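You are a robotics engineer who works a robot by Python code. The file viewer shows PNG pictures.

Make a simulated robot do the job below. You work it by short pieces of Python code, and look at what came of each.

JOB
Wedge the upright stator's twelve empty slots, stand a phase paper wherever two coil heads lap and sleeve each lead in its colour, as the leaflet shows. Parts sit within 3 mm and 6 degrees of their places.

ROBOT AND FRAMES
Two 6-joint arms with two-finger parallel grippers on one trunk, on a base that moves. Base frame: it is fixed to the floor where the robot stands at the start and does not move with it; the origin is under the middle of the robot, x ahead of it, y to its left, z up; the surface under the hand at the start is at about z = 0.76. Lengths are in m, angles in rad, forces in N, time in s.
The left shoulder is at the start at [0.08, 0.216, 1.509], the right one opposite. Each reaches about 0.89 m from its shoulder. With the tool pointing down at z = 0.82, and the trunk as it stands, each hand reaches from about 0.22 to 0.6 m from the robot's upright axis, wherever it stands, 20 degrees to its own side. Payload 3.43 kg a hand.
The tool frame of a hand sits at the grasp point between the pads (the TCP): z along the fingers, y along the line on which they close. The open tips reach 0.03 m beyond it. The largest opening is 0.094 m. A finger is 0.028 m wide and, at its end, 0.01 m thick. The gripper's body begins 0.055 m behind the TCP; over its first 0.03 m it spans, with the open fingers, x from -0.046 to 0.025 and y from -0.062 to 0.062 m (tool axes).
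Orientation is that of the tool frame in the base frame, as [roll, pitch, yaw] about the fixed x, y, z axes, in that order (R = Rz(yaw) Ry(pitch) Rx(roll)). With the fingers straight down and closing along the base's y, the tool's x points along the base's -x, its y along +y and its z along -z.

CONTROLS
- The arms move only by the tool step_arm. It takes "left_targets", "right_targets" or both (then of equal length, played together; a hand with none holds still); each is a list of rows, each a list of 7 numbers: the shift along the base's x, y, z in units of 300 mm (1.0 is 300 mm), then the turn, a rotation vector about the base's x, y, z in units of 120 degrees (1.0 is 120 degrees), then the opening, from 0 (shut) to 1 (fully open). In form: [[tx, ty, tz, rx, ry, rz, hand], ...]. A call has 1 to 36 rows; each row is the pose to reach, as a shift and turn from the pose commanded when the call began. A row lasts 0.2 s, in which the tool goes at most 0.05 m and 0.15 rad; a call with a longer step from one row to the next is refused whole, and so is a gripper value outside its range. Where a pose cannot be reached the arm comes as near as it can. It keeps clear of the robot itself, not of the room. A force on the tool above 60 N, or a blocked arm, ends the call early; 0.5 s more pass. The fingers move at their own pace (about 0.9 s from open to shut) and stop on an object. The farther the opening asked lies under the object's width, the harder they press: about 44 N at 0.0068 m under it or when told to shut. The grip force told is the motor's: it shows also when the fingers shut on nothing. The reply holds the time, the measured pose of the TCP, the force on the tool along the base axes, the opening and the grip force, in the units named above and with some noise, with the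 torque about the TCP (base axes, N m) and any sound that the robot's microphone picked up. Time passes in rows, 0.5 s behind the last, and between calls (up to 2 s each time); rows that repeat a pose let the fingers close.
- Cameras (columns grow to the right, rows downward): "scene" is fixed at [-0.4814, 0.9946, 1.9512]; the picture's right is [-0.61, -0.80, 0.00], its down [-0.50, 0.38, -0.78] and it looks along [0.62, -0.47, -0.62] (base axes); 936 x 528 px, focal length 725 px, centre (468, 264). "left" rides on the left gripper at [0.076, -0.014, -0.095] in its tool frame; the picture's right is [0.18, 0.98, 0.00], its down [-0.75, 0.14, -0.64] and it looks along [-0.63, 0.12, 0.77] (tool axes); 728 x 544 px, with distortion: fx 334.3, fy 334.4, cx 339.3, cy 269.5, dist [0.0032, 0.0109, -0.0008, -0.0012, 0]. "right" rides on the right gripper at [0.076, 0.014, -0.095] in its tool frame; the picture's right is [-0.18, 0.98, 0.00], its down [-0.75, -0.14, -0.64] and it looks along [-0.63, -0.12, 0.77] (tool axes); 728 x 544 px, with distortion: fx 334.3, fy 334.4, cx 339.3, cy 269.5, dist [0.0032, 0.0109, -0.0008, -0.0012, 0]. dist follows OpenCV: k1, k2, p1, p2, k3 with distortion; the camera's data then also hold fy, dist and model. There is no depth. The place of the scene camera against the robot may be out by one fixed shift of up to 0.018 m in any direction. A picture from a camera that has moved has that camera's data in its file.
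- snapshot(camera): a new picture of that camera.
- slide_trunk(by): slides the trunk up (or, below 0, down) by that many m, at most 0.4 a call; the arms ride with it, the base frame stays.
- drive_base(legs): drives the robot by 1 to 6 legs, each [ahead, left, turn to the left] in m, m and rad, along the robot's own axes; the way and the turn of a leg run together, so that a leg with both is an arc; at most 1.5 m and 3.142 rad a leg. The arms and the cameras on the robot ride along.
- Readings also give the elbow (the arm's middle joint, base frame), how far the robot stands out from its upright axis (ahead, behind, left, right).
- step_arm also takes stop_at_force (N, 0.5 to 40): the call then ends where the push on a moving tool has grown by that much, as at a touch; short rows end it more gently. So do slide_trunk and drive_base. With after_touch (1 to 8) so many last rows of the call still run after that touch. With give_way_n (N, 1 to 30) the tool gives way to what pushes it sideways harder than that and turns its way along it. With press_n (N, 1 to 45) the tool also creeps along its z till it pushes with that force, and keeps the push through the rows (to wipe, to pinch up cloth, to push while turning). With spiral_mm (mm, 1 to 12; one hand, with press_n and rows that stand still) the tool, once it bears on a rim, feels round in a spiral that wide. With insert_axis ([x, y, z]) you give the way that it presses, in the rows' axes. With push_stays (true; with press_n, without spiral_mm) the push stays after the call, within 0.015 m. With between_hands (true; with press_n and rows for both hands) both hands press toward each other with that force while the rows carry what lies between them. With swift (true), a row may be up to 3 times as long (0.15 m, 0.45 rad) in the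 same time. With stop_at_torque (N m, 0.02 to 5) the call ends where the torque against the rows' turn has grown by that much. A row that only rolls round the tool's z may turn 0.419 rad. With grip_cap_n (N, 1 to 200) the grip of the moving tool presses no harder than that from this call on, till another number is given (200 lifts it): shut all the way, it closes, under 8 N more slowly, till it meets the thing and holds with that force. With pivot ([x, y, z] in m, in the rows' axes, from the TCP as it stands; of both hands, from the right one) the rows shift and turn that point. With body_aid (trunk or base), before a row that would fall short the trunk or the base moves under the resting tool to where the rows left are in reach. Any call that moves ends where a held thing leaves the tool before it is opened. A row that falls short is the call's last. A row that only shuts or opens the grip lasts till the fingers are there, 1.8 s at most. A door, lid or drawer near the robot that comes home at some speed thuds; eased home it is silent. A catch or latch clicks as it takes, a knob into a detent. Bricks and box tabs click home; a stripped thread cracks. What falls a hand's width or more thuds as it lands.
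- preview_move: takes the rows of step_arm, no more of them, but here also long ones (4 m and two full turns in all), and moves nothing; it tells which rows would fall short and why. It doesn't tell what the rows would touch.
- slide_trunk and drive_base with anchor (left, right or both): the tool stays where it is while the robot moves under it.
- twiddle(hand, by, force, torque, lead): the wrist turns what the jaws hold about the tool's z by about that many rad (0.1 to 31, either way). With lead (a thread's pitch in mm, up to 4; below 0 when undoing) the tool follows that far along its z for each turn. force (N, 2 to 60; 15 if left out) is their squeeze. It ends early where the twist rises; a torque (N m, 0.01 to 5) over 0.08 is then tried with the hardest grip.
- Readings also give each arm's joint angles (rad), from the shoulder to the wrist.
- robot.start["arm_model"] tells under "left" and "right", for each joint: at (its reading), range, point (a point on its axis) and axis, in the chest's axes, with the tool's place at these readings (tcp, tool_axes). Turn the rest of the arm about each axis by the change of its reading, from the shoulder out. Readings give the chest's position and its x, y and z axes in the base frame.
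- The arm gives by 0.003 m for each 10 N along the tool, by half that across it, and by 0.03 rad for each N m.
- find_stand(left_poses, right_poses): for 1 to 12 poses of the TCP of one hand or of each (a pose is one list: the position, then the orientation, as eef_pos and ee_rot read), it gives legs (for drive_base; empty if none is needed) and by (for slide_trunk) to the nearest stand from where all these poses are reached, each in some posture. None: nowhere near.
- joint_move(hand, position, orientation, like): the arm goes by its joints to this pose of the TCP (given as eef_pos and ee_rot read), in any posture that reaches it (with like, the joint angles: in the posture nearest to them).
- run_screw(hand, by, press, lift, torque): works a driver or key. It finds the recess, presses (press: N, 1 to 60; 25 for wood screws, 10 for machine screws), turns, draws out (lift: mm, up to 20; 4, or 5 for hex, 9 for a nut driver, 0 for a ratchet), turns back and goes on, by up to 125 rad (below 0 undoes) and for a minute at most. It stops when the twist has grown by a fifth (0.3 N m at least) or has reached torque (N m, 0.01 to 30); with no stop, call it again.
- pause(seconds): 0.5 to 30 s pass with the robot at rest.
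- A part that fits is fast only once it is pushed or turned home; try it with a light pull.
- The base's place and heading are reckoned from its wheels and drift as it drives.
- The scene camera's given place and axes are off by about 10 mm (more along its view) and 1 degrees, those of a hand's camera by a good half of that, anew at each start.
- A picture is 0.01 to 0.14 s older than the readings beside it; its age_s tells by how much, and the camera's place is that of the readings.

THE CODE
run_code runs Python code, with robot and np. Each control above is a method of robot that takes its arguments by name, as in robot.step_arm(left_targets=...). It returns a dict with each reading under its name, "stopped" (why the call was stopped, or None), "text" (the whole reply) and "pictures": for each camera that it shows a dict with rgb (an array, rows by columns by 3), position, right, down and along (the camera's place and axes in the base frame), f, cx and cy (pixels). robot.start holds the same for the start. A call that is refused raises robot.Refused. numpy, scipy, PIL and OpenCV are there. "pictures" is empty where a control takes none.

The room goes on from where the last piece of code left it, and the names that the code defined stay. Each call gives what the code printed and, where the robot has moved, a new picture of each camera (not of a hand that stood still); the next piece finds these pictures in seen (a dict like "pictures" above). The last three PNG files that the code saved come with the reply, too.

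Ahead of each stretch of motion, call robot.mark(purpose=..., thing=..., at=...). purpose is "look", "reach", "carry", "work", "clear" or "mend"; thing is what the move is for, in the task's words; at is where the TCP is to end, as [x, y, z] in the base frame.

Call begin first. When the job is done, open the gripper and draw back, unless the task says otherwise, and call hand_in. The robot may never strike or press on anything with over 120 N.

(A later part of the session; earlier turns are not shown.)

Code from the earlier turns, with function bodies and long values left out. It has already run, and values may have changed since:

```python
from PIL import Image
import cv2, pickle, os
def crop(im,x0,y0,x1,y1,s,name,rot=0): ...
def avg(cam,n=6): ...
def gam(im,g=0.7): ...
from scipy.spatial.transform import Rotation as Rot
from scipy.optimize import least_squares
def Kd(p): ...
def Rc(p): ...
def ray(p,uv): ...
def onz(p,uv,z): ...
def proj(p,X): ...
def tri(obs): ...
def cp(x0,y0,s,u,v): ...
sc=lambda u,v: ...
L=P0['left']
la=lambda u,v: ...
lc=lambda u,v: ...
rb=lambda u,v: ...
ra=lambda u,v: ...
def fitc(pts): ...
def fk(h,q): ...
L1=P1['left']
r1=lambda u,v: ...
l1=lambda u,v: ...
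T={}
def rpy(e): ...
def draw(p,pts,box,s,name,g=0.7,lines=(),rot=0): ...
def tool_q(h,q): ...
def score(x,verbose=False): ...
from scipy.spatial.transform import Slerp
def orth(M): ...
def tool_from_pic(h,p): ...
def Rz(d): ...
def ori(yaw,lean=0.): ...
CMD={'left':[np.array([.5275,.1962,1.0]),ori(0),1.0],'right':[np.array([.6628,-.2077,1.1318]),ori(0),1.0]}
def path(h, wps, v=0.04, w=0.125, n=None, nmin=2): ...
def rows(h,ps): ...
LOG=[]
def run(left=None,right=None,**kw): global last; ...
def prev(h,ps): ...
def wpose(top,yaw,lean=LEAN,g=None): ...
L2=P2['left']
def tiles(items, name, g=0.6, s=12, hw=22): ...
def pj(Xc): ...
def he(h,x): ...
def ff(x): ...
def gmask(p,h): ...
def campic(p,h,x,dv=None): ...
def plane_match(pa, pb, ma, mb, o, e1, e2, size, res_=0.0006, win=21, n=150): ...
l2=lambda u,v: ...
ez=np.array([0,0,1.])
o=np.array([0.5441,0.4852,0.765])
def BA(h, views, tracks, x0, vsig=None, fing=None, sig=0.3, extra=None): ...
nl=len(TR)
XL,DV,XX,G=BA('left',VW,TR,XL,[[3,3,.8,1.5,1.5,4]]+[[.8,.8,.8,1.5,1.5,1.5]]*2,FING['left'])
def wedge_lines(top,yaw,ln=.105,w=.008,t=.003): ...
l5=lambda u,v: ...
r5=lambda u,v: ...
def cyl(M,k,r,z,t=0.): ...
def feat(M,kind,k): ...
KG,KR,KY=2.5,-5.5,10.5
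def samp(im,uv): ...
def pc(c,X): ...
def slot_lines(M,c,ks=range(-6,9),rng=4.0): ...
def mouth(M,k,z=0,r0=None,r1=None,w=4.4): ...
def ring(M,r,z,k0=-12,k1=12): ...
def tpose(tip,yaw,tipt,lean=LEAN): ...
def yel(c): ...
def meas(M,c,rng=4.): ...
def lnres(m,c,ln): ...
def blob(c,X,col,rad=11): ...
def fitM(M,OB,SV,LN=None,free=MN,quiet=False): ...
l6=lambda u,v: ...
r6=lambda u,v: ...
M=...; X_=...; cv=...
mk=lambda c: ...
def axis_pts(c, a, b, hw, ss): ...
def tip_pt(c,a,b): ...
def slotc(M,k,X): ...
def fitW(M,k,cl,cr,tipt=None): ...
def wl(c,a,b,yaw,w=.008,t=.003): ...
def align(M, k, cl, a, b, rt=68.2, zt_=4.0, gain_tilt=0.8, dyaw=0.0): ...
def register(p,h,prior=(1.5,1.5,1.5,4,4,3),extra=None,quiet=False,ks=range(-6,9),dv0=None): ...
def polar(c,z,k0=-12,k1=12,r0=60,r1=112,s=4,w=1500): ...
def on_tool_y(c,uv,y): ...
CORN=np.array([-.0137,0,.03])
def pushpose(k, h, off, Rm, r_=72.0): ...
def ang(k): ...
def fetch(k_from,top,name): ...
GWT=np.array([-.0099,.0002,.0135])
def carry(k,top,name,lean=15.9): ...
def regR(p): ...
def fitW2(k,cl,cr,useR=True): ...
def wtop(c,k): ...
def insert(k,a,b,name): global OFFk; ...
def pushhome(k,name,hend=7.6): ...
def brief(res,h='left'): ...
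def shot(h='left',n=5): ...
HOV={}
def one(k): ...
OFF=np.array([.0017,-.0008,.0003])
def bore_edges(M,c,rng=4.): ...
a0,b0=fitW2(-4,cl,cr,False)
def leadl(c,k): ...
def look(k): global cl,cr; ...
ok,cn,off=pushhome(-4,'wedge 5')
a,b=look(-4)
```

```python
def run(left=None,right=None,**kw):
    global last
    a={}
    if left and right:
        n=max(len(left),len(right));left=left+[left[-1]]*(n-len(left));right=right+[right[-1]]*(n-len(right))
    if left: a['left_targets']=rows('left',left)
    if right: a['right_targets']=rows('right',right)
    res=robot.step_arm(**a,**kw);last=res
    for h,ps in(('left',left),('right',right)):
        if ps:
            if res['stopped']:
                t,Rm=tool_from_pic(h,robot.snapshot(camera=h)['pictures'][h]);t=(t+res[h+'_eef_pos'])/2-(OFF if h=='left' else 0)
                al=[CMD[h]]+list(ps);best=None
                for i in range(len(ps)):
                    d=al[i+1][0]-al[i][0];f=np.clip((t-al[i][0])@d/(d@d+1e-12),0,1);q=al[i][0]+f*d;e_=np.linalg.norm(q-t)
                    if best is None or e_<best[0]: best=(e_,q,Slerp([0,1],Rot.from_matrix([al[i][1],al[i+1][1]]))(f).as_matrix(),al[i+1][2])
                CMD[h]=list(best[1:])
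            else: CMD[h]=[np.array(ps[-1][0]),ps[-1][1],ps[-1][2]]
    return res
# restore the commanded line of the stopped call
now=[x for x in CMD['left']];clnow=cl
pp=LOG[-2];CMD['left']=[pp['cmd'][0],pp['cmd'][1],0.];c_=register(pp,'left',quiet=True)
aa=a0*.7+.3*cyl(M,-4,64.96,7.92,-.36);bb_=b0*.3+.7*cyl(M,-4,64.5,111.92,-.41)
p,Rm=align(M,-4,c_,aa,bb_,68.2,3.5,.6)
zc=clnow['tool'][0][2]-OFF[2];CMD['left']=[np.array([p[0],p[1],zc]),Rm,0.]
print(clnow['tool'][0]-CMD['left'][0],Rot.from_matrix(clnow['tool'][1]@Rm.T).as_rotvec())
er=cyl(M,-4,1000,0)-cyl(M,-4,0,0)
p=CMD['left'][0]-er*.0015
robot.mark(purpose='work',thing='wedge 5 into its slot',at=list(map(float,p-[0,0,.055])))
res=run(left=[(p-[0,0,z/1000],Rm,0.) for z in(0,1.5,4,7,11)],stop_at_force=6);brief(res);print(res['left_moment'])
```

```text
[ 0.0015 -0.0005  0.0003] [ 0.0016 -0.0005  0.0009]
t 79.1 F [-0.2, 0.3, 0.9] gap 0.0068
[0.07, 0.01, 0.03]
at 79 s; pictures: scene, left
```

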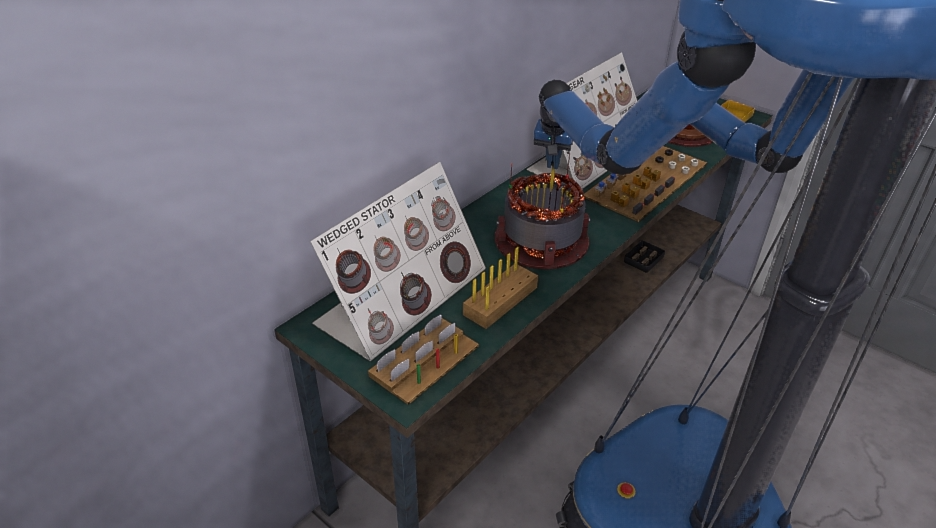

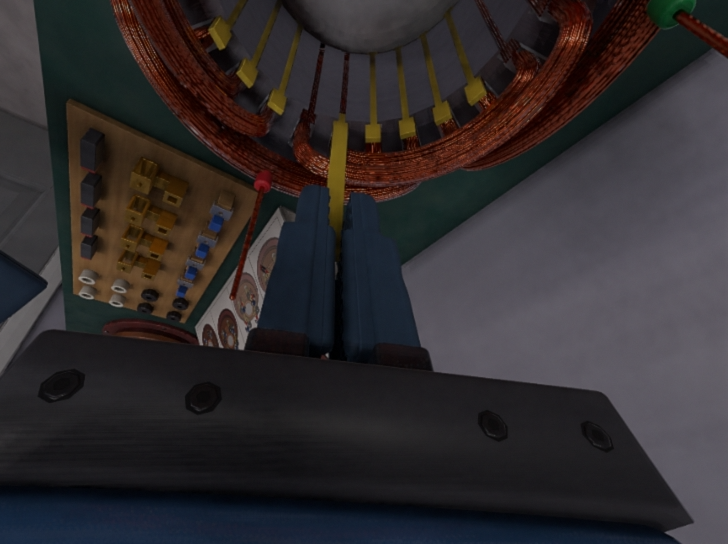

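```python
p=CMD['left'][0].copy()
res=run(left=[(p-[0,0,z/1000],Rm,0.) for z in np.linspace(0,43,10)[1:]],stop_at_force=20);brief(res);assert not res['stopped']
ok,cn,off=pushhome(-4,'wedge 5');assert ok
OFFR=np.array([0,-.001,.002])
def align(M,k,cl,a,b,rt=68.0,zt_=4.,gain_tilt=.8,blend=.5):
    t,Rm=cl['tool'];p0,R0,_=CMD['left']
    # where the wedge would be with the arm's usual offset instead of the present one
    ta=t+blend*(p0+OFF-t);rv0=Rot.from_matrix(Rot.from_rotvec(OFFR).as_matrix()@R0@Rm.T).as_rotvec()*blend;Q=Rot.from_rotvec(rv0).as_matrix()
    a_=ta+Q@(a-t);b_=ta+Q@(b-t)
    d=(b_-a_)/np.linalg.norm(b_-a_);dR=Rot.from_rotvec(np.cross(d,ez)*gain_tilt).as_matrix();tn=cyl(M,k,rt,zt_)+dR@(ta-a_)
    return p0+(tn-ta),dR@R0
def insert(k,a,b,name):
    h0=slotc(M,k,a)[2];z0=min(4,h0)
    p,Rm=align(M,k,cl,a,b,68.05,z0,gain_tilt=.6)
    dep=z0+104-47.5
    robot.mark(purpose='work',thing=name+' into its slot',at=list(map(float,p-[0,0,dep/1000])))
    res=run(left=[(p-[0,0,z/1000],Rm,0.) for z in [0,2,5,9,14]],stop_at_force=6);brief(res)
    assert not res['stopped'] and res['left_force'][2]<4
    res=run(left=[(p-[0,0,z/1000],Rm,0.) for z in np.linspace(14,dep,10)[1:]],stop_at_force=20);brief(res)
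    assert not res['stopped']
TIP=np.array([.0191,.0001,.1135])
one(-5)
```

```text
t 81.3 F [-0.5, 0.0, 9.5] gap 0.0068
left dv [-0.2  0.9  0.4  2.8  0.5  2.4] n 76 6 rms 0.55
top [69.4 -0.3 56.1] off [ 1.3 -1.5  0.3]
t 83.6 F [0.2, 0.1, 0.1] gap 0.0002
t 86.2 F [-0.4, 0.2, 7.3] gap 0.0002 heard: snap
left dv [-1.1  0.3 -0.2  2.6  0.3 -1.5] n 85 7 rms 0.92
corner [71.4  1.  13.4]
-- wedge 6 slot -5
t 91.1 F [-0.2, -0.8, -0.8] gap 0.0069
t 95.6 F [-0.5, 0.2, 0.0] gap 0.0069
dv [-1.  -0.8 -2.7 -2.  -1.3 -5. ] act-cmd [ 1.1  1.4 -2.2] [-3.4 -5.  -8.1]
n [10] rms 0.56 tip [66.49  0.05  4.15] top [ 65.75   0.17 108.15] tool tip [ 18.9  -0.3 113.5] top [-9.9  0.2 13.6] px [340.5 114.7]
n [10, 13] rms 0.55 tip [66.16  0.01  4.63] top [ 65.17   0.14 108.63] tool tip [ 19.1  -0.4 112.9] top [-9.5  0.2 12.9] px [340.5 114.6]
t 97.1 F [-0.1, 0.7, 0.5] gap 0.0069
t 99.3 F [-0.4, 2.1, 7.2] gap 0.0069
left dv [-0.9 -0.5  0.6  2.5  0.2 -0.4] n 79 7 rms 1.06
top [68.7 -0.4 54. ] off [ 1.  -0.6  0.3]
t 101.2 F [0.2, 0.2, 0.1] gap 0.0002
t 103.7 F [-0.6, -0.6, 7.4] gap 0.0002
left dv [-0.3 -0.1 -0.   1.3 -2.  -2.6] n 86 3 rms 0.89
corner [72.5  1.  14.6]
Traceback (most recent call last):
  File "code41", line 23, in <module>
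    one(-5)
    ~~~^^^^
  File "code35", line 24, in one
    ok,cn,off=pushhome(k,name);assert ok
                                      ^^
AssertionError
at 104 s; pictures: scene, left
```

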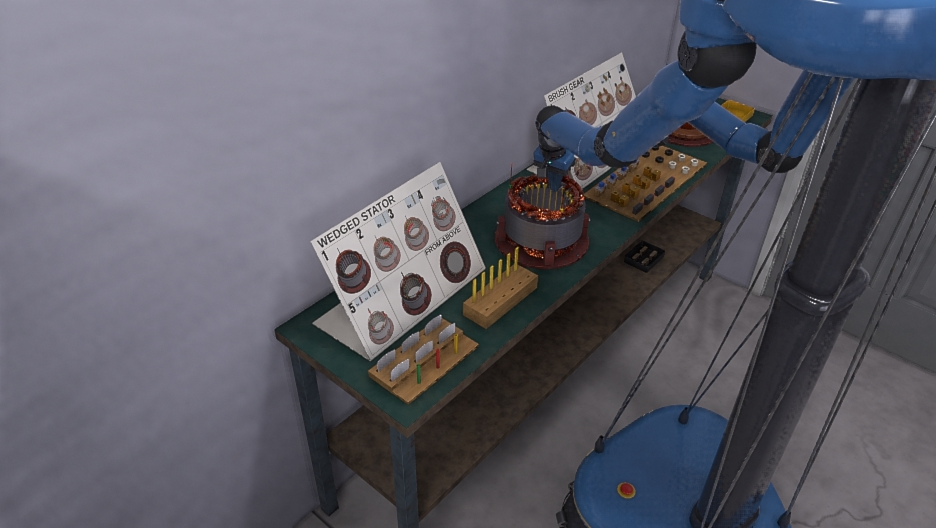

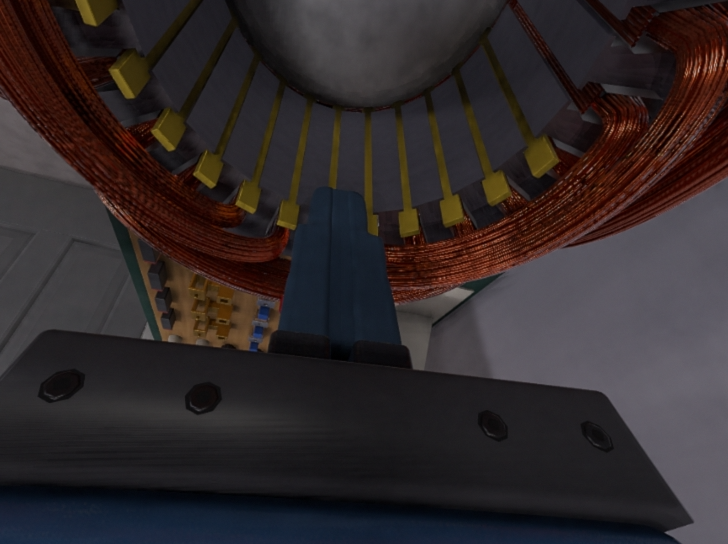

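```python
p,Rm,_=CMD['left']
res=run(left=[(p-[0,0,.0015],Rm,0.)],stop_at_force=15);brief(res)
c=register(shot(n=4),'left');t,Rm_=c['tool'];print(slotc(M,-5,t+Rm_@CORN))
```

```text
t 104.3 F [-1.2, -0.3, 7.7] gap 0.0002 heard: snap
left dv [-0.8  0.7  0.2  1.  -1.3 -3.3] n 85 5 rms 0.83
[72.1685  0.976  13.0272]
at 104 s; pictures: scene
```

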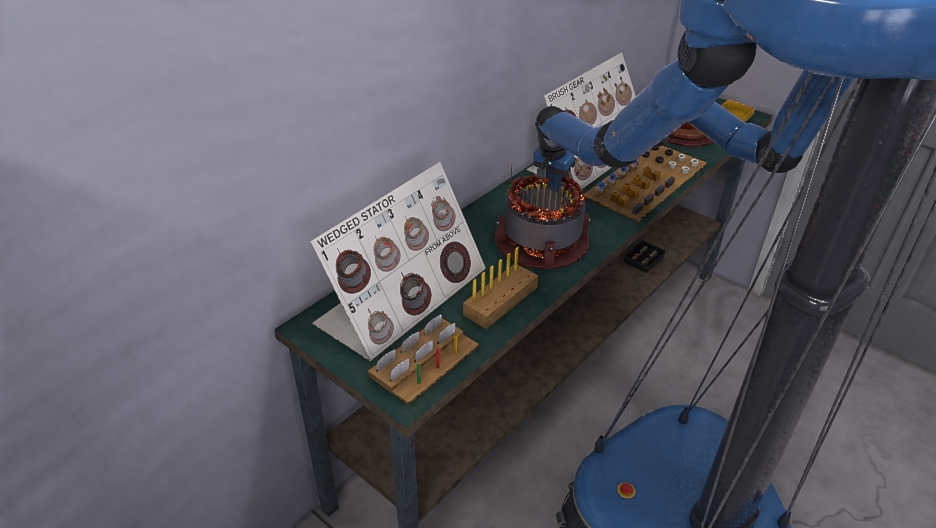

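```python
def pushhome(k,name,hend=7.0):
    p0,R0,_=CMD['left']
    c=register(shot(n=4),'left',quiet=True);t,Rm=c['tool'];top=slotc(M,k,t+Rm@GWT);off=t-p0;off[2]=OFF[2]
    print('top',top.round(1),'off',(off*1000).round(1))
    pa=pushpose(k,top[2]+4.5,off,R0,71.5)
    robot.mark(purpose='work',thing=name+': push home with the finger ends',at=list(map(float,pushpose(k,12,off,R0,71.5))))
    res=run(left=[(p0+[0,0,.003],R0,.14),(p0+[0,0,.004],R0,.14),(p0*.4+pa*.6,R0,.14),(pa,R0,.14),(pa,R0,0.)]);brief(res)
    assert res['left_finger_gap']<.001 and not res['stopped']
    res=run(left=[(pushpose(k,h,off,R0,71.5),R0,0.) for h in list(np.linspace(top[2],hend+2,9))+[hend]],stop_at_force=25);brief(res)
    c=register(shot(n=4),'left',quiet=True);t,Rm=c['tool'];cn=slotc(M,k,t+Rm@CORN);print('corner',cn.round(1))
    if 'snap' not in res['text'] and not res['stopped'] and 13.5<cn[2]<17:
        res=run(left=[(CMD['left'][0]-[0,0,(cn[2]-13)/1000],R0,0.)],stop_at_force=15);brief(res)
    return 'snap' in res['text'],cn,off
one(1);one(2);one(3)
```

```text
-- wedge 7 slot 1
t 108.6 F [-0.2, -0.6, -0.3] gap 0.0067
t 112.1 F [1.1, 0.8, -0.2] gap 0.0067
dv [ 1.4 -0.2 -0.1  1.9 -0.3 -2.1] act-cmd [1.6 0.  1.8] [ 3.6  2.5 -1.6]
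n [10] rms 0.57 tip [68.67  1.37  8.14] top [ 68.14   0.86 112.14] tool tip [ 18.4   0.2 113.5] top [-10.    0.1  13.5] px [341.3 115.7]
n [10, 13] rms 0.49 tip [68.56  1.34  8.3 ] top [ 67.66   0.86 112.3 ] tool tip [ 18.5   0.2 113.3] top [-9.5  0.1 13.2] px [341.2 115.7]
t 113.5 F [-0.1, 0.5, -0.2] gap 0.0067
t 115.7 F [2.3, 2.0, 12.3] gap 0.0067
top [67.8 -0.7 54.3] off [ 1.6 -1.1  0.3]
t 117.4 F [0.5, 0.1, -0.4] gap 0.0
t 119.9 F [-0.6, 0.4, 6.9] gap 0.0 heard: snap
corner [72.1  0.1 14.1]
-- wedge 8 slot 2
t 123.5 F [-0.8, 0.6, 0.0] gap 0.0066
t 126.8 F [0.0, 0.4, 1.0] gap 0.0066
dv [-0.2 -0.1 -0.6  1.5 -0.6 -2.7] act-cmd [ 2.6 -1.   0.6] [ 4.4  1.5 -1.1]
n [9] rms 0.54 tip [68.93  0.13  6.91] top [ 68.55  -0.41 110.9 ] tool tip [ 19.    0.4 113.5] top [-9.8  0.3 13.5] px [341.7 114.8]
n [9, 13] rms 0.78 tip [68.89  0.12  6.96] top [ 68.41  -0.38 110.96] tool tip [ 19.    0.4 113.4] top [-9.7  0.3 13.4] px [341.7 114.8]
t 128.3 F [-0.3, 0.5, -0.6] gap 0.0066
t 130.5 F [2.6, 1.7, 12.4] gap 0.0066
top [67.9 -0.4 55.2] off [ 2.1 -1.1  0.3]
t 132.4 F [0.4, 0.1, 0.4] gap 0.0
t 135.0 F [0.3, 0.3, 7.7] gap 0.0 heard: snap
corner [71.3  0.6 13.1]
-- wedge 9 slot 3
t 138.9 F [0.3, -1.6, 0.4] gap 0.0067
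t 142.3 F [0.8, -0.4, 0.5] gap 0.0067
dv [ 0.4  0.2 -0.2  1.2 -0.1 -2. ] act-cmd [ 2.5 -1.6  1.1] [ 1.7  1.5 -1.6]
n [10] rms 0.21 tip [68.11 -0.92  7.34] top [ 67.91  -1.05 111.34] tool tip [ 19.    0.1 113.5] top [-9.9  0.2 13.6] px [341.2 114.7]
n [10, 13] rms 0.22 tip [68.09 -0.92  7.39] top [ 67.85  -1.08 111.39] tool tip [ 19.    0.1 113.5] top [-9.9  0.2 13.5] px [341.2 114.7]
t 144.0 F [0.8, -0.6, 0.7] gap 0.0067
t 146.2 F [0.8, 0.2, 10.1] gap 0.0067
top [68.4  0.3 52.9] off [ 2.2 -0.7  0.3]
t 148.1 F [-0.1, 0.2, 0.1] gap 0.0001
t 150.6 F [-1.0, 0.6, 6.9] gap 0.0001 heard: snap
corner [71.8 -0.1 13.6]
at 151 s; pictures: scene, left
```

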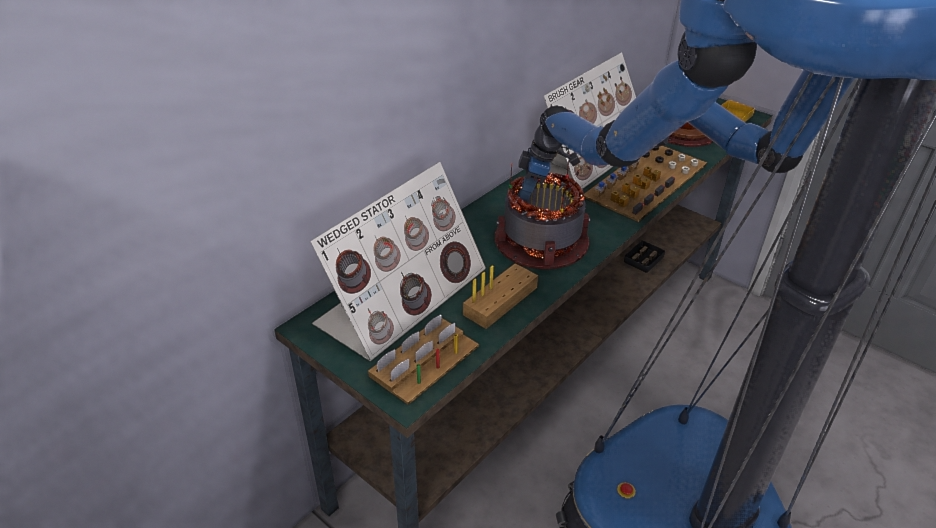

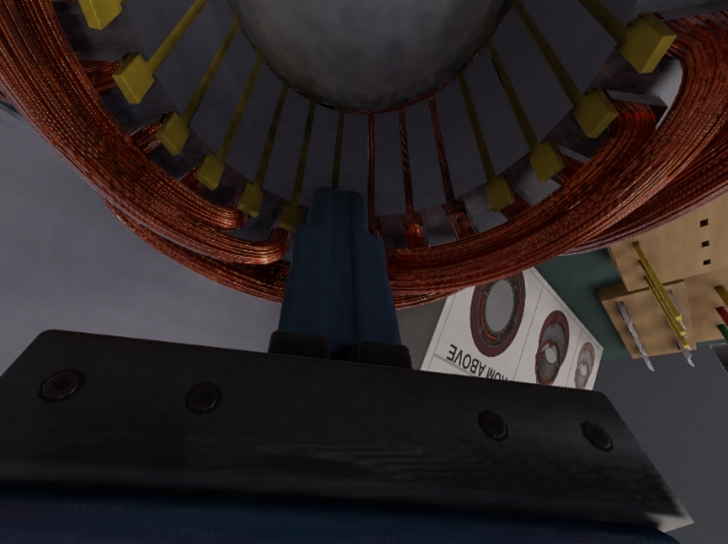

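```python
one(4);one(5);one(6)
```

```text
-- wedge 10 slot 4
t 154.5 F [0.1, -0.6, -0.4] gap 0.0067
t 158.4 F [-0.1, 0.3, 0.3] gap 0.0067
dv [ 0.2  0.5 -0.3  2.4 -0.8 -1.1] act-cmd [1.3 1.2 1.4] [ 3.2  1.3 -4.7]
n [10] rms 0.3 tip [70.81  1.35  7.93] top [ 69.56   1.3  111.93] tool tip [ 18.2   0.  113.5] top [-9.9  0.3 13.3] px [340.9 116.1]
n [10, 13] rms 0.46 tip [70.66  1.34  8.15] top [ 69.02   1.22 112.14] tool tip [ 18.3   0.  113.2] top [-9.4  0.2 13. ] px [340.9 116.1]
t 159.7 F [0.6, 0.8, -0.1] gap 0.0067
t 162.1 F [-1.5, 2.5, 11.3] gap 0.0067
top [68.  -0.8 52.7] off [ 2.3 -0.1  0.3]
t 163.9 F [0.1, -0.1, 0.6] gap 0.0
t 166.4 F [-1.5, 0.5, 7.8] gap 0.0 heard: snap
corner [71.1  0.  13.8]
-- wedge 11 slot 5
t 170.6 F [1.3, -0.5, -0.3] gap 0.0067
t 174.7 F [0.5, -0.1, 0.1] gap 0.0067
dv [ 0.2  0.8  0.4  0.5  2.3 -0.4] act-cmd [ 2.6 -0.3  1.5] [3.7 0.8 2.7]
n [10] rms 0.24 tip [69.6  -0.6   7.95] top [ 68.66  -0.72 111.95] tool tip [ 18.5   0.1 113.5] top [-9.9  0.2 13.5] px [341.2 115.5]
n [10, 12] rms 0.36 tip [69.3  -0.64  8.39] top [ 67.7   -0.82 112.38] tool tip [ 18.7   0.1 113. ] top [-9.1  0.1 12.8] px [341.1 115.5]
t 176.1 F [-0.4, -0.2, -0.1] gap 0.0067
t 178.3 F [0.6, 2.7, 10.1] gap 0.0067
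top [68.6  0.3 53.8] off [ 1.9 -0.1  0.3]
t 180.2 F [-0.4, -0.1, 0.2] gap 0.0001
t 182.7 F [-1.7, 0.9, 7.6] gap 0.0001 heard: snap
corner [71.5 -0.7 13.9]
-- wedge 12 slot 6
t 187.5 F [0.7, -0.8, -0.1] gap 0.0065
t 192.2 F [0.0, 0.6, 0.2] gap 0.0065
dv [ 0.4  0.1  0.9  0.8  0.8 -2.6] act-cmd [ 2.2  0.4 -0.1] [0.9 1.9 0.3]
n [10] rms 0.25 tip [69.4  -0.72  6.23] top [ 68.95  -0.33 110.23] tool tip [ 18.9  -0.2 113.5] top [-9.8  0.4 13.5] px [340.7 114.7]
n [10, 12] rms 0.33 tip [69.23 -0.74  6.49] top [ 68.02  -0.43 110.49] tool tip [ 19.   -0.2 113.2] top [-9.   0.3 13. ] px [340.7 114.7]
t 193.7 F [0.3, -0.1, -0.2] gap 0.0065
t 196.0 F [-0.4, 1.8, 9.9] gap 0.0065
top [68.3 -0.1 52.7] off [ 2.2 -0.3  0.3]
t 197.9 F [0.0, 0.4, -0.4] gap 0.0
t 200.4 F [-1.6, 1.6, 8.3] gap 0.0 heard: snap
corner [71.6  0.4 13.5]
at 200 s; pictures: scene, left
```

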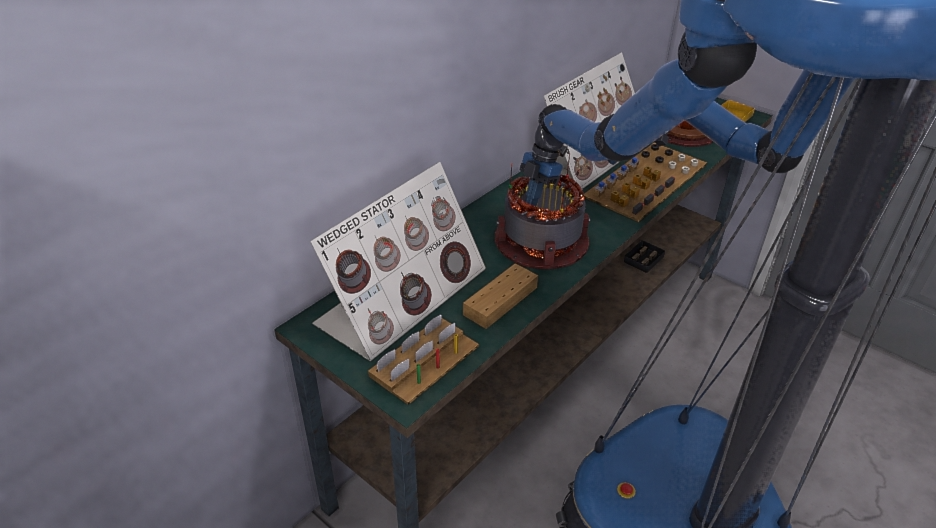

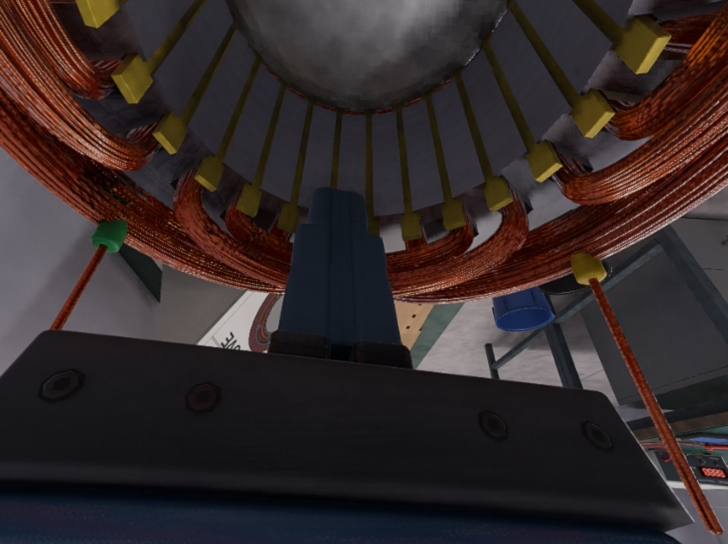

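```python
Pl=XX[:nl];cc=np.median(Pl,0);Pl=Pl[np.linalg.norm(Pl-cc,axis=1)<.3]
for it in range(3):
    cc=Pl.mean(0);n_=np.linalg.svd(Pl-cc)[2][2];d=(Pl-cc)@n_;Pl=Pl[np.abs(d)<2.5*d.std()]
n_*=np.sign(n_[2]);e1=np.cross(ez,n_);e1/=np.linalg.norm(e1);e2=np.cross(n_,e1);o2=o-n_*((o-cc)@n_)
print(n_,e1,e2,d.std())
def rectL(c,a0,a1,b0,b1,res_):
    a,b=np.meshgrid(np.arange(a0,a1,res_),np.arange(b1,b0,-res_));return samp(gam(c['rgb'],.7),pc(c,o2+a[...,None]*e1+b[...,None]*e2))
cL,cL1,cL2=[campic(p,'left',XL,d) for p,d in zip((L,L1,L2),DV)]
A=rectL(cv['L5'],.29,.43,.0,.26,.00028);B=rectL(cv['R'],.29,.43,.0,.26,.00028)
Image.fromarray(np.hstack([A,B])).save('a.png')
A=rectL(cL,.11,.27,.0,.125,.00022);B=rectL(cL2,.11,.27,.0,.125,.00022)
Image.fromarray(np.hstack([A,B])).save('b.png')
```

```text
[-0.84   -0.217   0.4974] [ 0.2501 -0.9682  0.    ] [0.4816 0.1244 0.8675] 0.00017378917581145037
at 200 s; pictures: a.png, b.png
```

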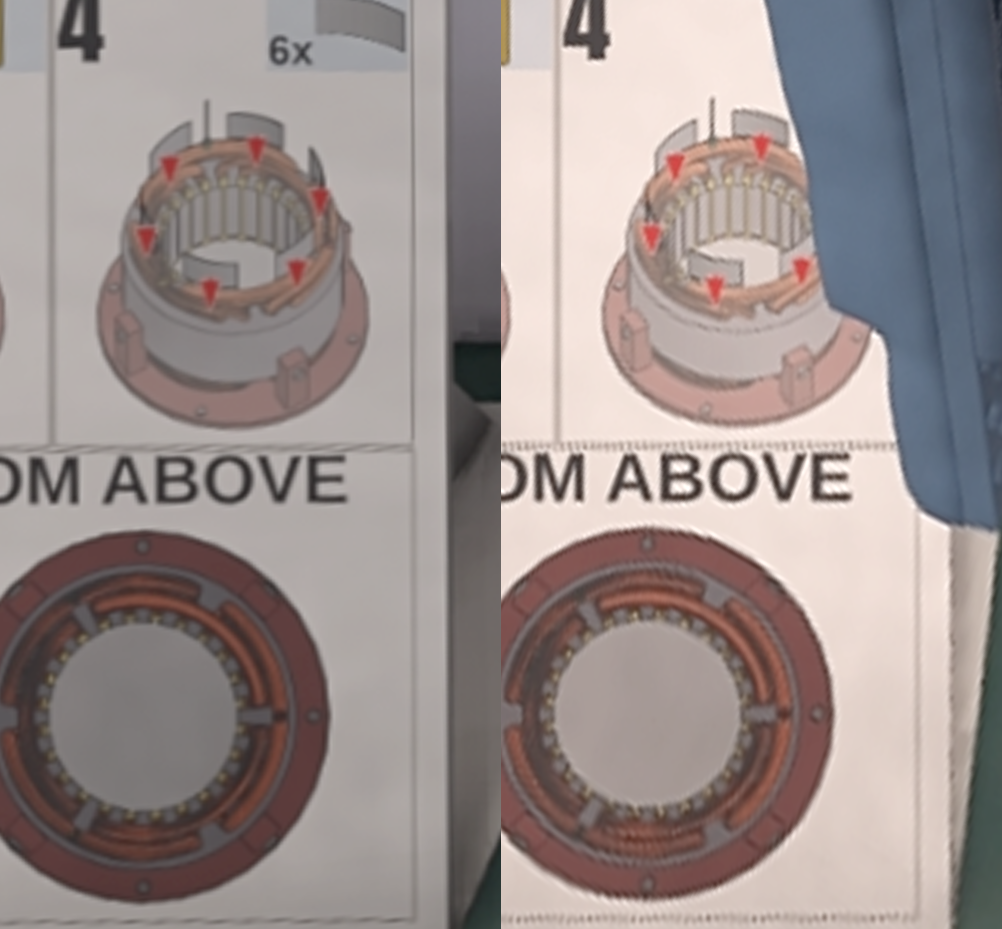

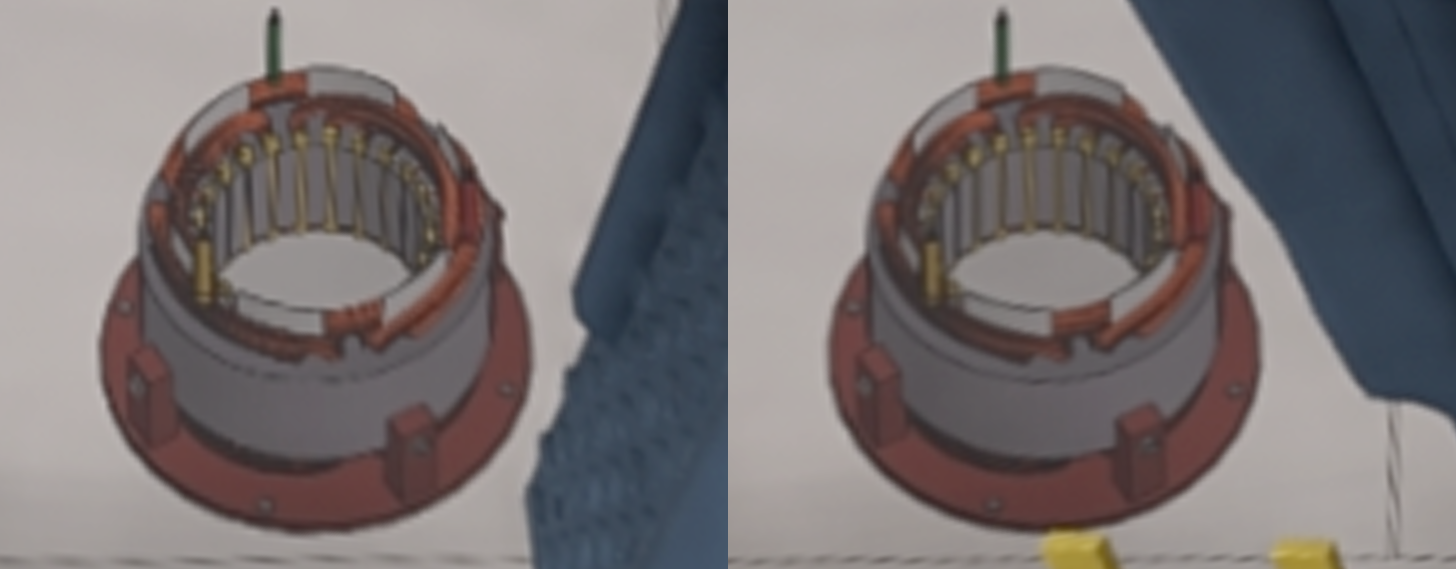

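```python
def dcam(x,X):
    az,el,D,s_,u0,v0=x[:6];d=np.array([np.cos(el)*np.cos(az),np.cos(el)*np.sin(az),np.sin(el)]);rt=np.cross(ez,d);rt/=np.linalg.norm(rt);up=np.cross(d,rt)
    Q=(np.asarray(X)-cyl(M,0,0,-30))*1000;zz=1-Q@d/D
    return np.stack([u0+s_*(Q@rt)/zz,v0-s_*(Q@up)/zz],-1)
dp=[(cyl(M,6.5,111,-118),(125,306)),(cyl(M,12.5,111,-118),(264,506)),(cyl(M,18.5,111,-118),(506,390)),(cyl(M,2.5,94,103.3),(274,11)),(cyl(M,2.5,94,34),(273,84)),(cyl(M,10.5,94,34),(205,297)),(cyl(M,-5.5,94,34),(467,236))]
dp+=[(cyl(M,k,68,11.5),u) for k,u in zip((4,3,2,1,0),[(247,153),(272,140),(302,133),(331,133),(358,140)])]+[(cyl(M,k,64.5,-80),u) for k,u in zip((4,3,2,1,0),[(246,252),(274,238),(303,232),(331,231),(360,238)])]
s=least_squares(lambda x:np.concatenate([dcam(x,a)-u for a,u in dp]),[np.radians(205),.7,700,1.8,315,260],loss='soft_l1',x_scale=[.1,.1,100,.1,10,10]);print(s.x,s.fun.round(0));xd=s.x
A=cv2.resize(rectL(cL,.11,.27,.0,.125,.00022)[:400,80:560],None,fx=3,fy=3,interpolation=cv2.INTER_CUBIC)
for kc in np.arange(.5,24,4):
    for z in(42,):
        P=(dcam(xd,cyl(M,kc+np.linspace(-1.27,1.27,20),86.5,z))-[80,0]+.5)*3-.5
        cv2.polylines(A,[(P*16).astype(np.int32)],False,(0,255,255),1,cv2.LINE_AA,4)
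    for e_ in(-1.27,1.27):
        P=(dcam(xd,cyl(M,kc+e_,86.5,[42,30]))-[80,0]+.5)*3-.5;cv2.polylines(A,[(P*16).astype(np.int32)],False,(0,255,255),1,cv2.LINE_AA,4)
Image.fromarray(A).save('a.png')
lp=lambda u,v:cp(0,0,2,u,v)
print('papers')
for n,o_ in dict(nearR_tl=[(cL,la(155,521)),(cL1,lp(916,163)),(cL2,l2(1222,325))],nearR_tr=[(cL,la(421,507)),(cL1,lp(1075,159)),(cL2,l2(1357,361))],
  farR_tl=[(cL,la(201,713)),(cL1,lp(909,279))],farR_tr=[(cL,la(446,700)),(cL1,lp(1040,272)),(cL2,l2(1258,437))],nearM_tr=[(cL,la(785,497)),(cL1,lp(1283,149))],farL_tr=[(cL,la(1110,683)),(cL1,lp(1418,257))],
  slot_l=[(cL,la(177,476)),(cL1,lp(911,149)),(cL2,l2(1205,292))],ysl=[(cL,la(310,298)),(cL1,lp(1113,21.5))],rsl=[(cL,la(653,287)),(cL1,lp(1314,8))],ysl0=[(cL,la(350,248)),(cL1,lp(1040,19)),(cL2,l2(1393,203))]).items():
    X,e_=tri(o_);T[n]=X;print(n,X,np.abs(e_).max().round(1))
```

```text
[3.6100e+00 9.3857e-01 2.1687e+10 1.7070e+00 3.1693e+02 2.6885e+02] [ 8. 13.  5. -0. -6.  6.  0. -1.  1. -4. -1. -0.  5.  1. -2.  0. -0.  1. -1.  1.  0.  1.  2.  0.  3. -3. -0. -0. -1. -1. -1.  0. -2. -1.]
papers
nearR_tl [0.4909 0.2885 0.7949] 2.3
nearR_tr [0.4781 0.3446 0.8002] 1.0
farR_tl [0.5315 0.2999 0.8   ] 0.1
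farR_tr [0.5193 0.3541 0.7995] 1.5
nearM_tr [0.4617 0.4183 0.8006] 0.3
farL_tr [0.4867 0.5007 0.8009] 0.2
slot_l [0.4885 0.2894 0.7755] 0.1
ysl [0.4399 0.3236 0.8197] 0.1
rsl [0.4271 0.3825 0.8202] 0.0
ysl0 [0.4405 0.3231 0.7661] 1.0
at 200 s; pictures: a.png
```

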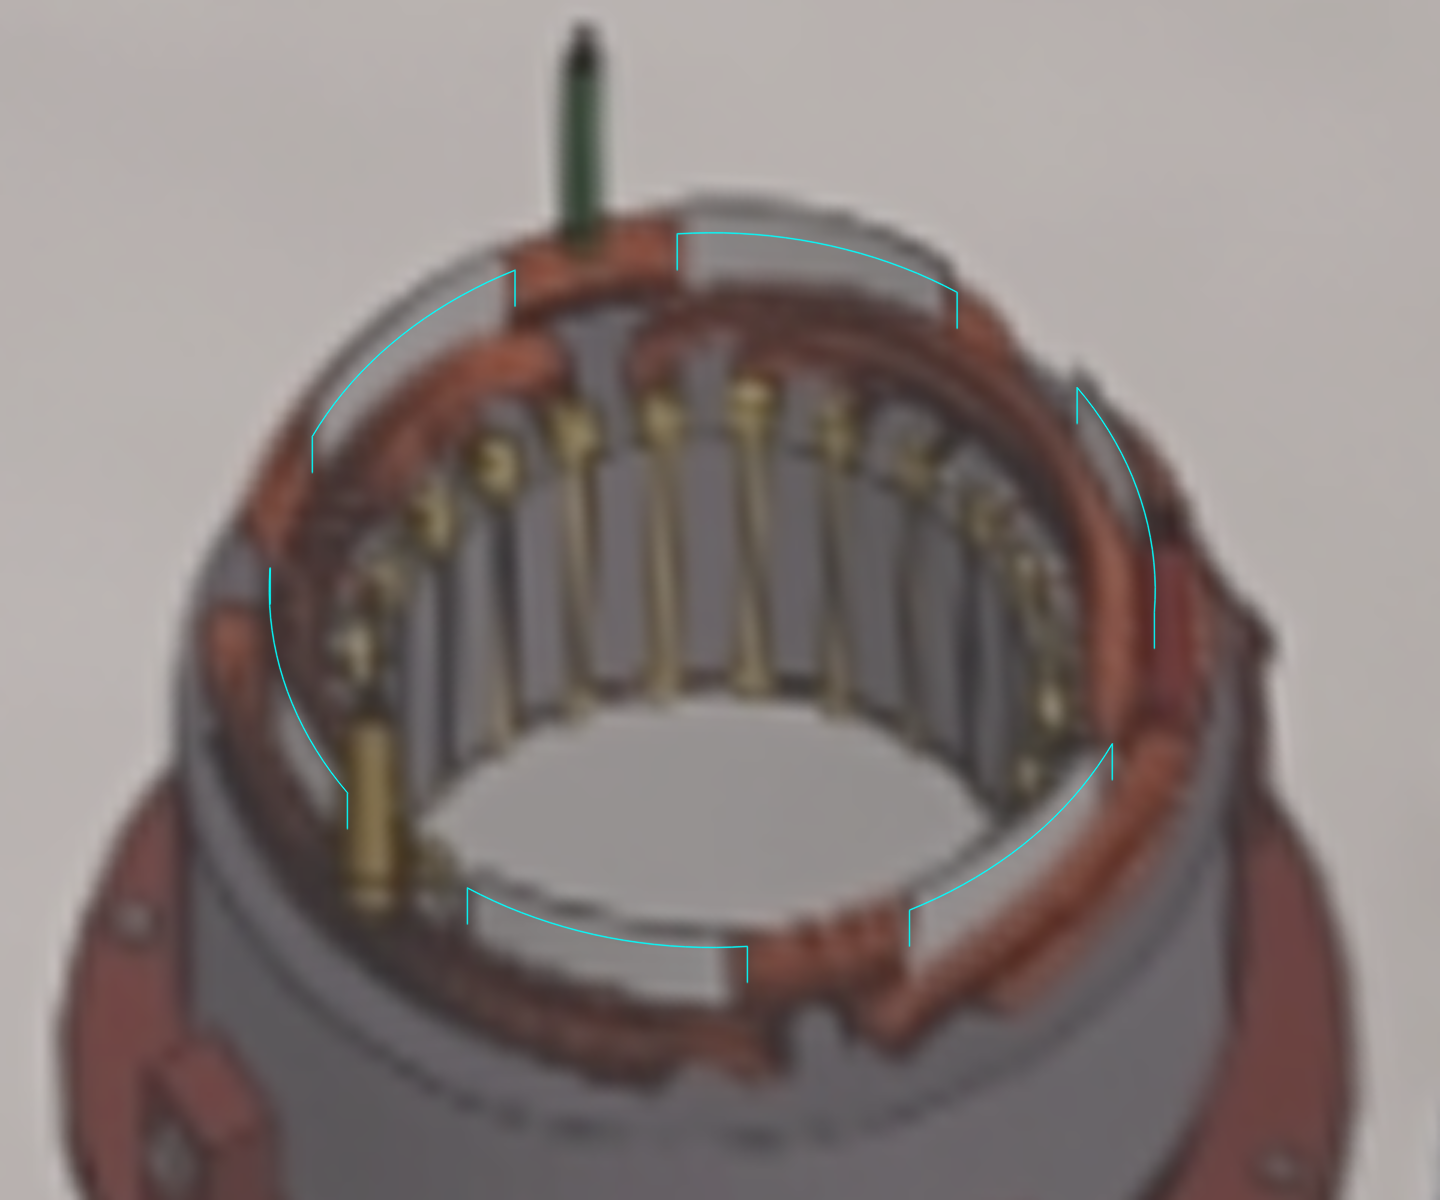

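```python
PE=[[(155,521),(421,507),(287,537)],[(519,509),(785,497),(652,526)],[(888,498),(1155,485),(1020,513)],[(201,713),(446,700),(323,730)],[(532,703),(774,694),(653,718)],[(869,696),(1110,683),(990,709)]]
PAP=[]
for e_ in PE:
    a_,b_,c_=[onz(cL,la(*u),.8002) for u in e_];d=b_-a_;w=np.linalg.norm(d);d/=w;n=np.array([d[1],-d[0],0]);m=(a_+b_)/2;sg=(c_-m)@n
    PAP.append((m+n*sg,np.degrees(np.arctan2(n[1],n[0]))));print(PAP[-1],round(w*1000,1),round(sg*1000,1))
def ppose(apex_top,normal,opt,depth=.011):
    # paper's top middle between the pads, `depth` inside the finger ends
    yaw=normal+(90 if opt=='B' else -90);n=np.array([np.cos(np.radians(normal)),np.sin(np.radians(normal)),0])
    return np.array(apex_top)-n*.0006+[0,0,.03-depth],ori(yaw)
def via(seq):
    out=[]
    for x in seq: out.append((*x,.2))
    return out
ps=via([wpose(cyl(M,6,61,38),ang(6)),(np.array([.61,-.03,.99]),ori(100)),(np.array([.53,.25,.92]),ori(102))]+[ppose(PAP[i][0],12.6,'B') for i in(0,3,1,4,2,5)]+[(np.array([.53,.25,.92]),ori(102)),(np.array([.61,-.03,.99]),ori(70)),ppose(cyl(M,-3.5,86.5,70),ang(-3.5),'B'),ppose(cyl(M,-3.5,86.5,44),ang(-3.5),'B'),ppose(cyl(M,-3.5,86.5,90),ang(-3.5),'B'),ppose(cyl(M,-7.5,86.5,90),ang(-7.5),'B'),ppose(cyl(M,-7.5,86.5,44),ang(-7.5),'B')])
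prev('left',ps)
prev('left',ps[:3]+ps[9:])
print(robot.find_stand(left_poses=[[*map(float,p),*map(float,Rot.from_matrix(Rm).as_euler('xyz'))] for p,Rm,o_ in [ps[i] for i in(3,8,10,12,15)]]))
```

```text
(array([0.4883, 0.3189, 0.8002]), np.float64(13.578910865169833)) 55.6 4.5
(array([0.4723, 0.3925, 0.8002]), np.float64(13.048849786784354)) 54.9 4.6
(array([0.4559, 0.4666, 0.8002]), np.float64(13.09348434211654)) 54.4 4.2
(array([0.5303, 0.3286, 0.8002]), np.float64(13.817956295044558)) 56.2 5.6
(array([0.5137, 0.4016, 0.8002]), np.float64(12.805723334126055)) 54.9 4.7
(array([0.4977, 0.4759, 0.8002]), np.float64(13.73514499469077)) 54.0 4.7
left hand would fall short: row 7, 8, 9, 10, 12, 13 (row 7: the arm is stretched; short by 0.038 m and 0.0 rad; another posture of the arm reaches the last pose; with body_aid the robot looks for a place from which the rows are in reach)
left hand would fall short: row 6, 7 (row 6: the arm is stretched; short by 0.009 m and 0.017 rad; another posture of the arm reaches the last pose; with body_aid the robot looks for a place from which the rows are in reach)
{'stopped': None, 'text': 'legs: [[0.075, 0.15, 0.0], [0.0, 0.0, -0.524]]\nby: 0.0', 'legs': [[0.075, 0.15, 0.0], [0.0, 0.0, -0.524]], 'by': 0.0, 'pictures': {}}
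at 200 s; pictures: scene
```

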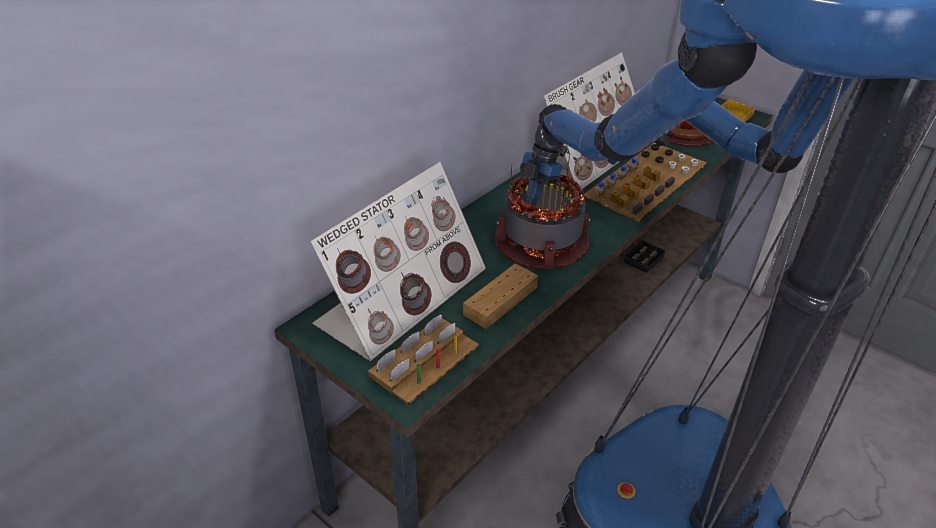

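```python
g=ppose(PAP[5][0],12.8,'B')
robot.mark(purpose='reach',thing='first phase paper',at=list(map(float,g[0])))
w1=wpose(cyl(M,6,61,38),ang(6));w2=(np.array([.64,-.055,.985]),ori(97,10))
ps=path('left',[(*w1,0.),(*w2,.17),(np.array([.60,.04,1.0]),ori(100,3),.17),(np.array([.535,.26,.995]),ori(102.8),.17),(g[0]+[0,-.0,.155],g[1],.17)],v=.04)
res=run(left=ps);brief(res)
Lq=shot();Rw=register(avg('right',8),'right',prior=(1,1,1,2,2,2))
res=robot.slide_trunk(by=-.09,anchor='right');print(res['text']);last=res
CMD['left'][0]=CMD['left'][0]-[0,0,.09]
Lp=shot();cp_=campic(Lp,'left',X_['left']);print(cp_['tool'][0]-CMD['left'][0])
def paper_lines(top,normal,h=.024,w=55.,R_=86.5):
    a=np.radians(normal);th=np.linspace(-1,1,15)*np.arcsin(w/2/R_)
    P=np.array(top)+np.stack([np.cos(a+th)-np.cos(a),np.sin(a+th)-np.sin(a),0*th],1)*R_/1000
    return np.vstack([P[0]-[0,0,h],P,P[-1]-[0,0,h]])
draw(cp_,[],(130,0,560,260),3,'a.png',.6,[pc(cp_,paper_lines(p,12.8)) for p,n in PAP])
```

```text
t 204.2 F [0.4, -0.1, -0.3] gap 0.016
right dv [ 0.4 -1.7  0.  -0.2 -0.   0.1] n 50 0 rms 0.42
clock: 206.1
left_eef_pos: [0.5004, 0.4758, 0.8851]
left_ee_rot: [-3.14, -0.002, -1.348]
left_force: [0.6, 0.5, 0.4]
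left_moment: [0.01, -0.01, 0.0]
left_finger_gap: 0.016
left_grasp_force: 0.1
left_joint angles: [0.897, 0.649, 0.0, 0.843, 0.002, -1.491, 0.895]
left_elbow: [0.3057, 0.2311, 1.1536]
right_eef_pos: [0.601, -0.3068, 0.9972]
right_ee_rot: [2.602, 0.233, 2.949]
right_force: [0.0, 0.1, -0.2]
right_moment: [0.03, 0.0, 0.0]
right_finger_gap: 0.0001
right_grasp_force: 31.5
right_joint angles: [0.023, 0.143, 0.0, 1.871, 0.496, -1.676, 0.244]
right_elbow: [0.2394, -0.3956, 1.0661]
trunk travel left (down, up): [-0.75, 0.09]
robot x, y, heading: [0.0734, -0.1788, -0.005]
stands out: [0.559, 0.398, 0.709, 0.338]
chest position: [0.0691, -0.1786, 1.4165]
chest axes: [[1.0, 0.0008, -0.0003], [-0.0008, 1.0, -0.0001], [0.0003, 0.0001, 1.0]]
[0.0036 0.0005 0.0011]
at 206 s; pictures: scene, left, a.png
```

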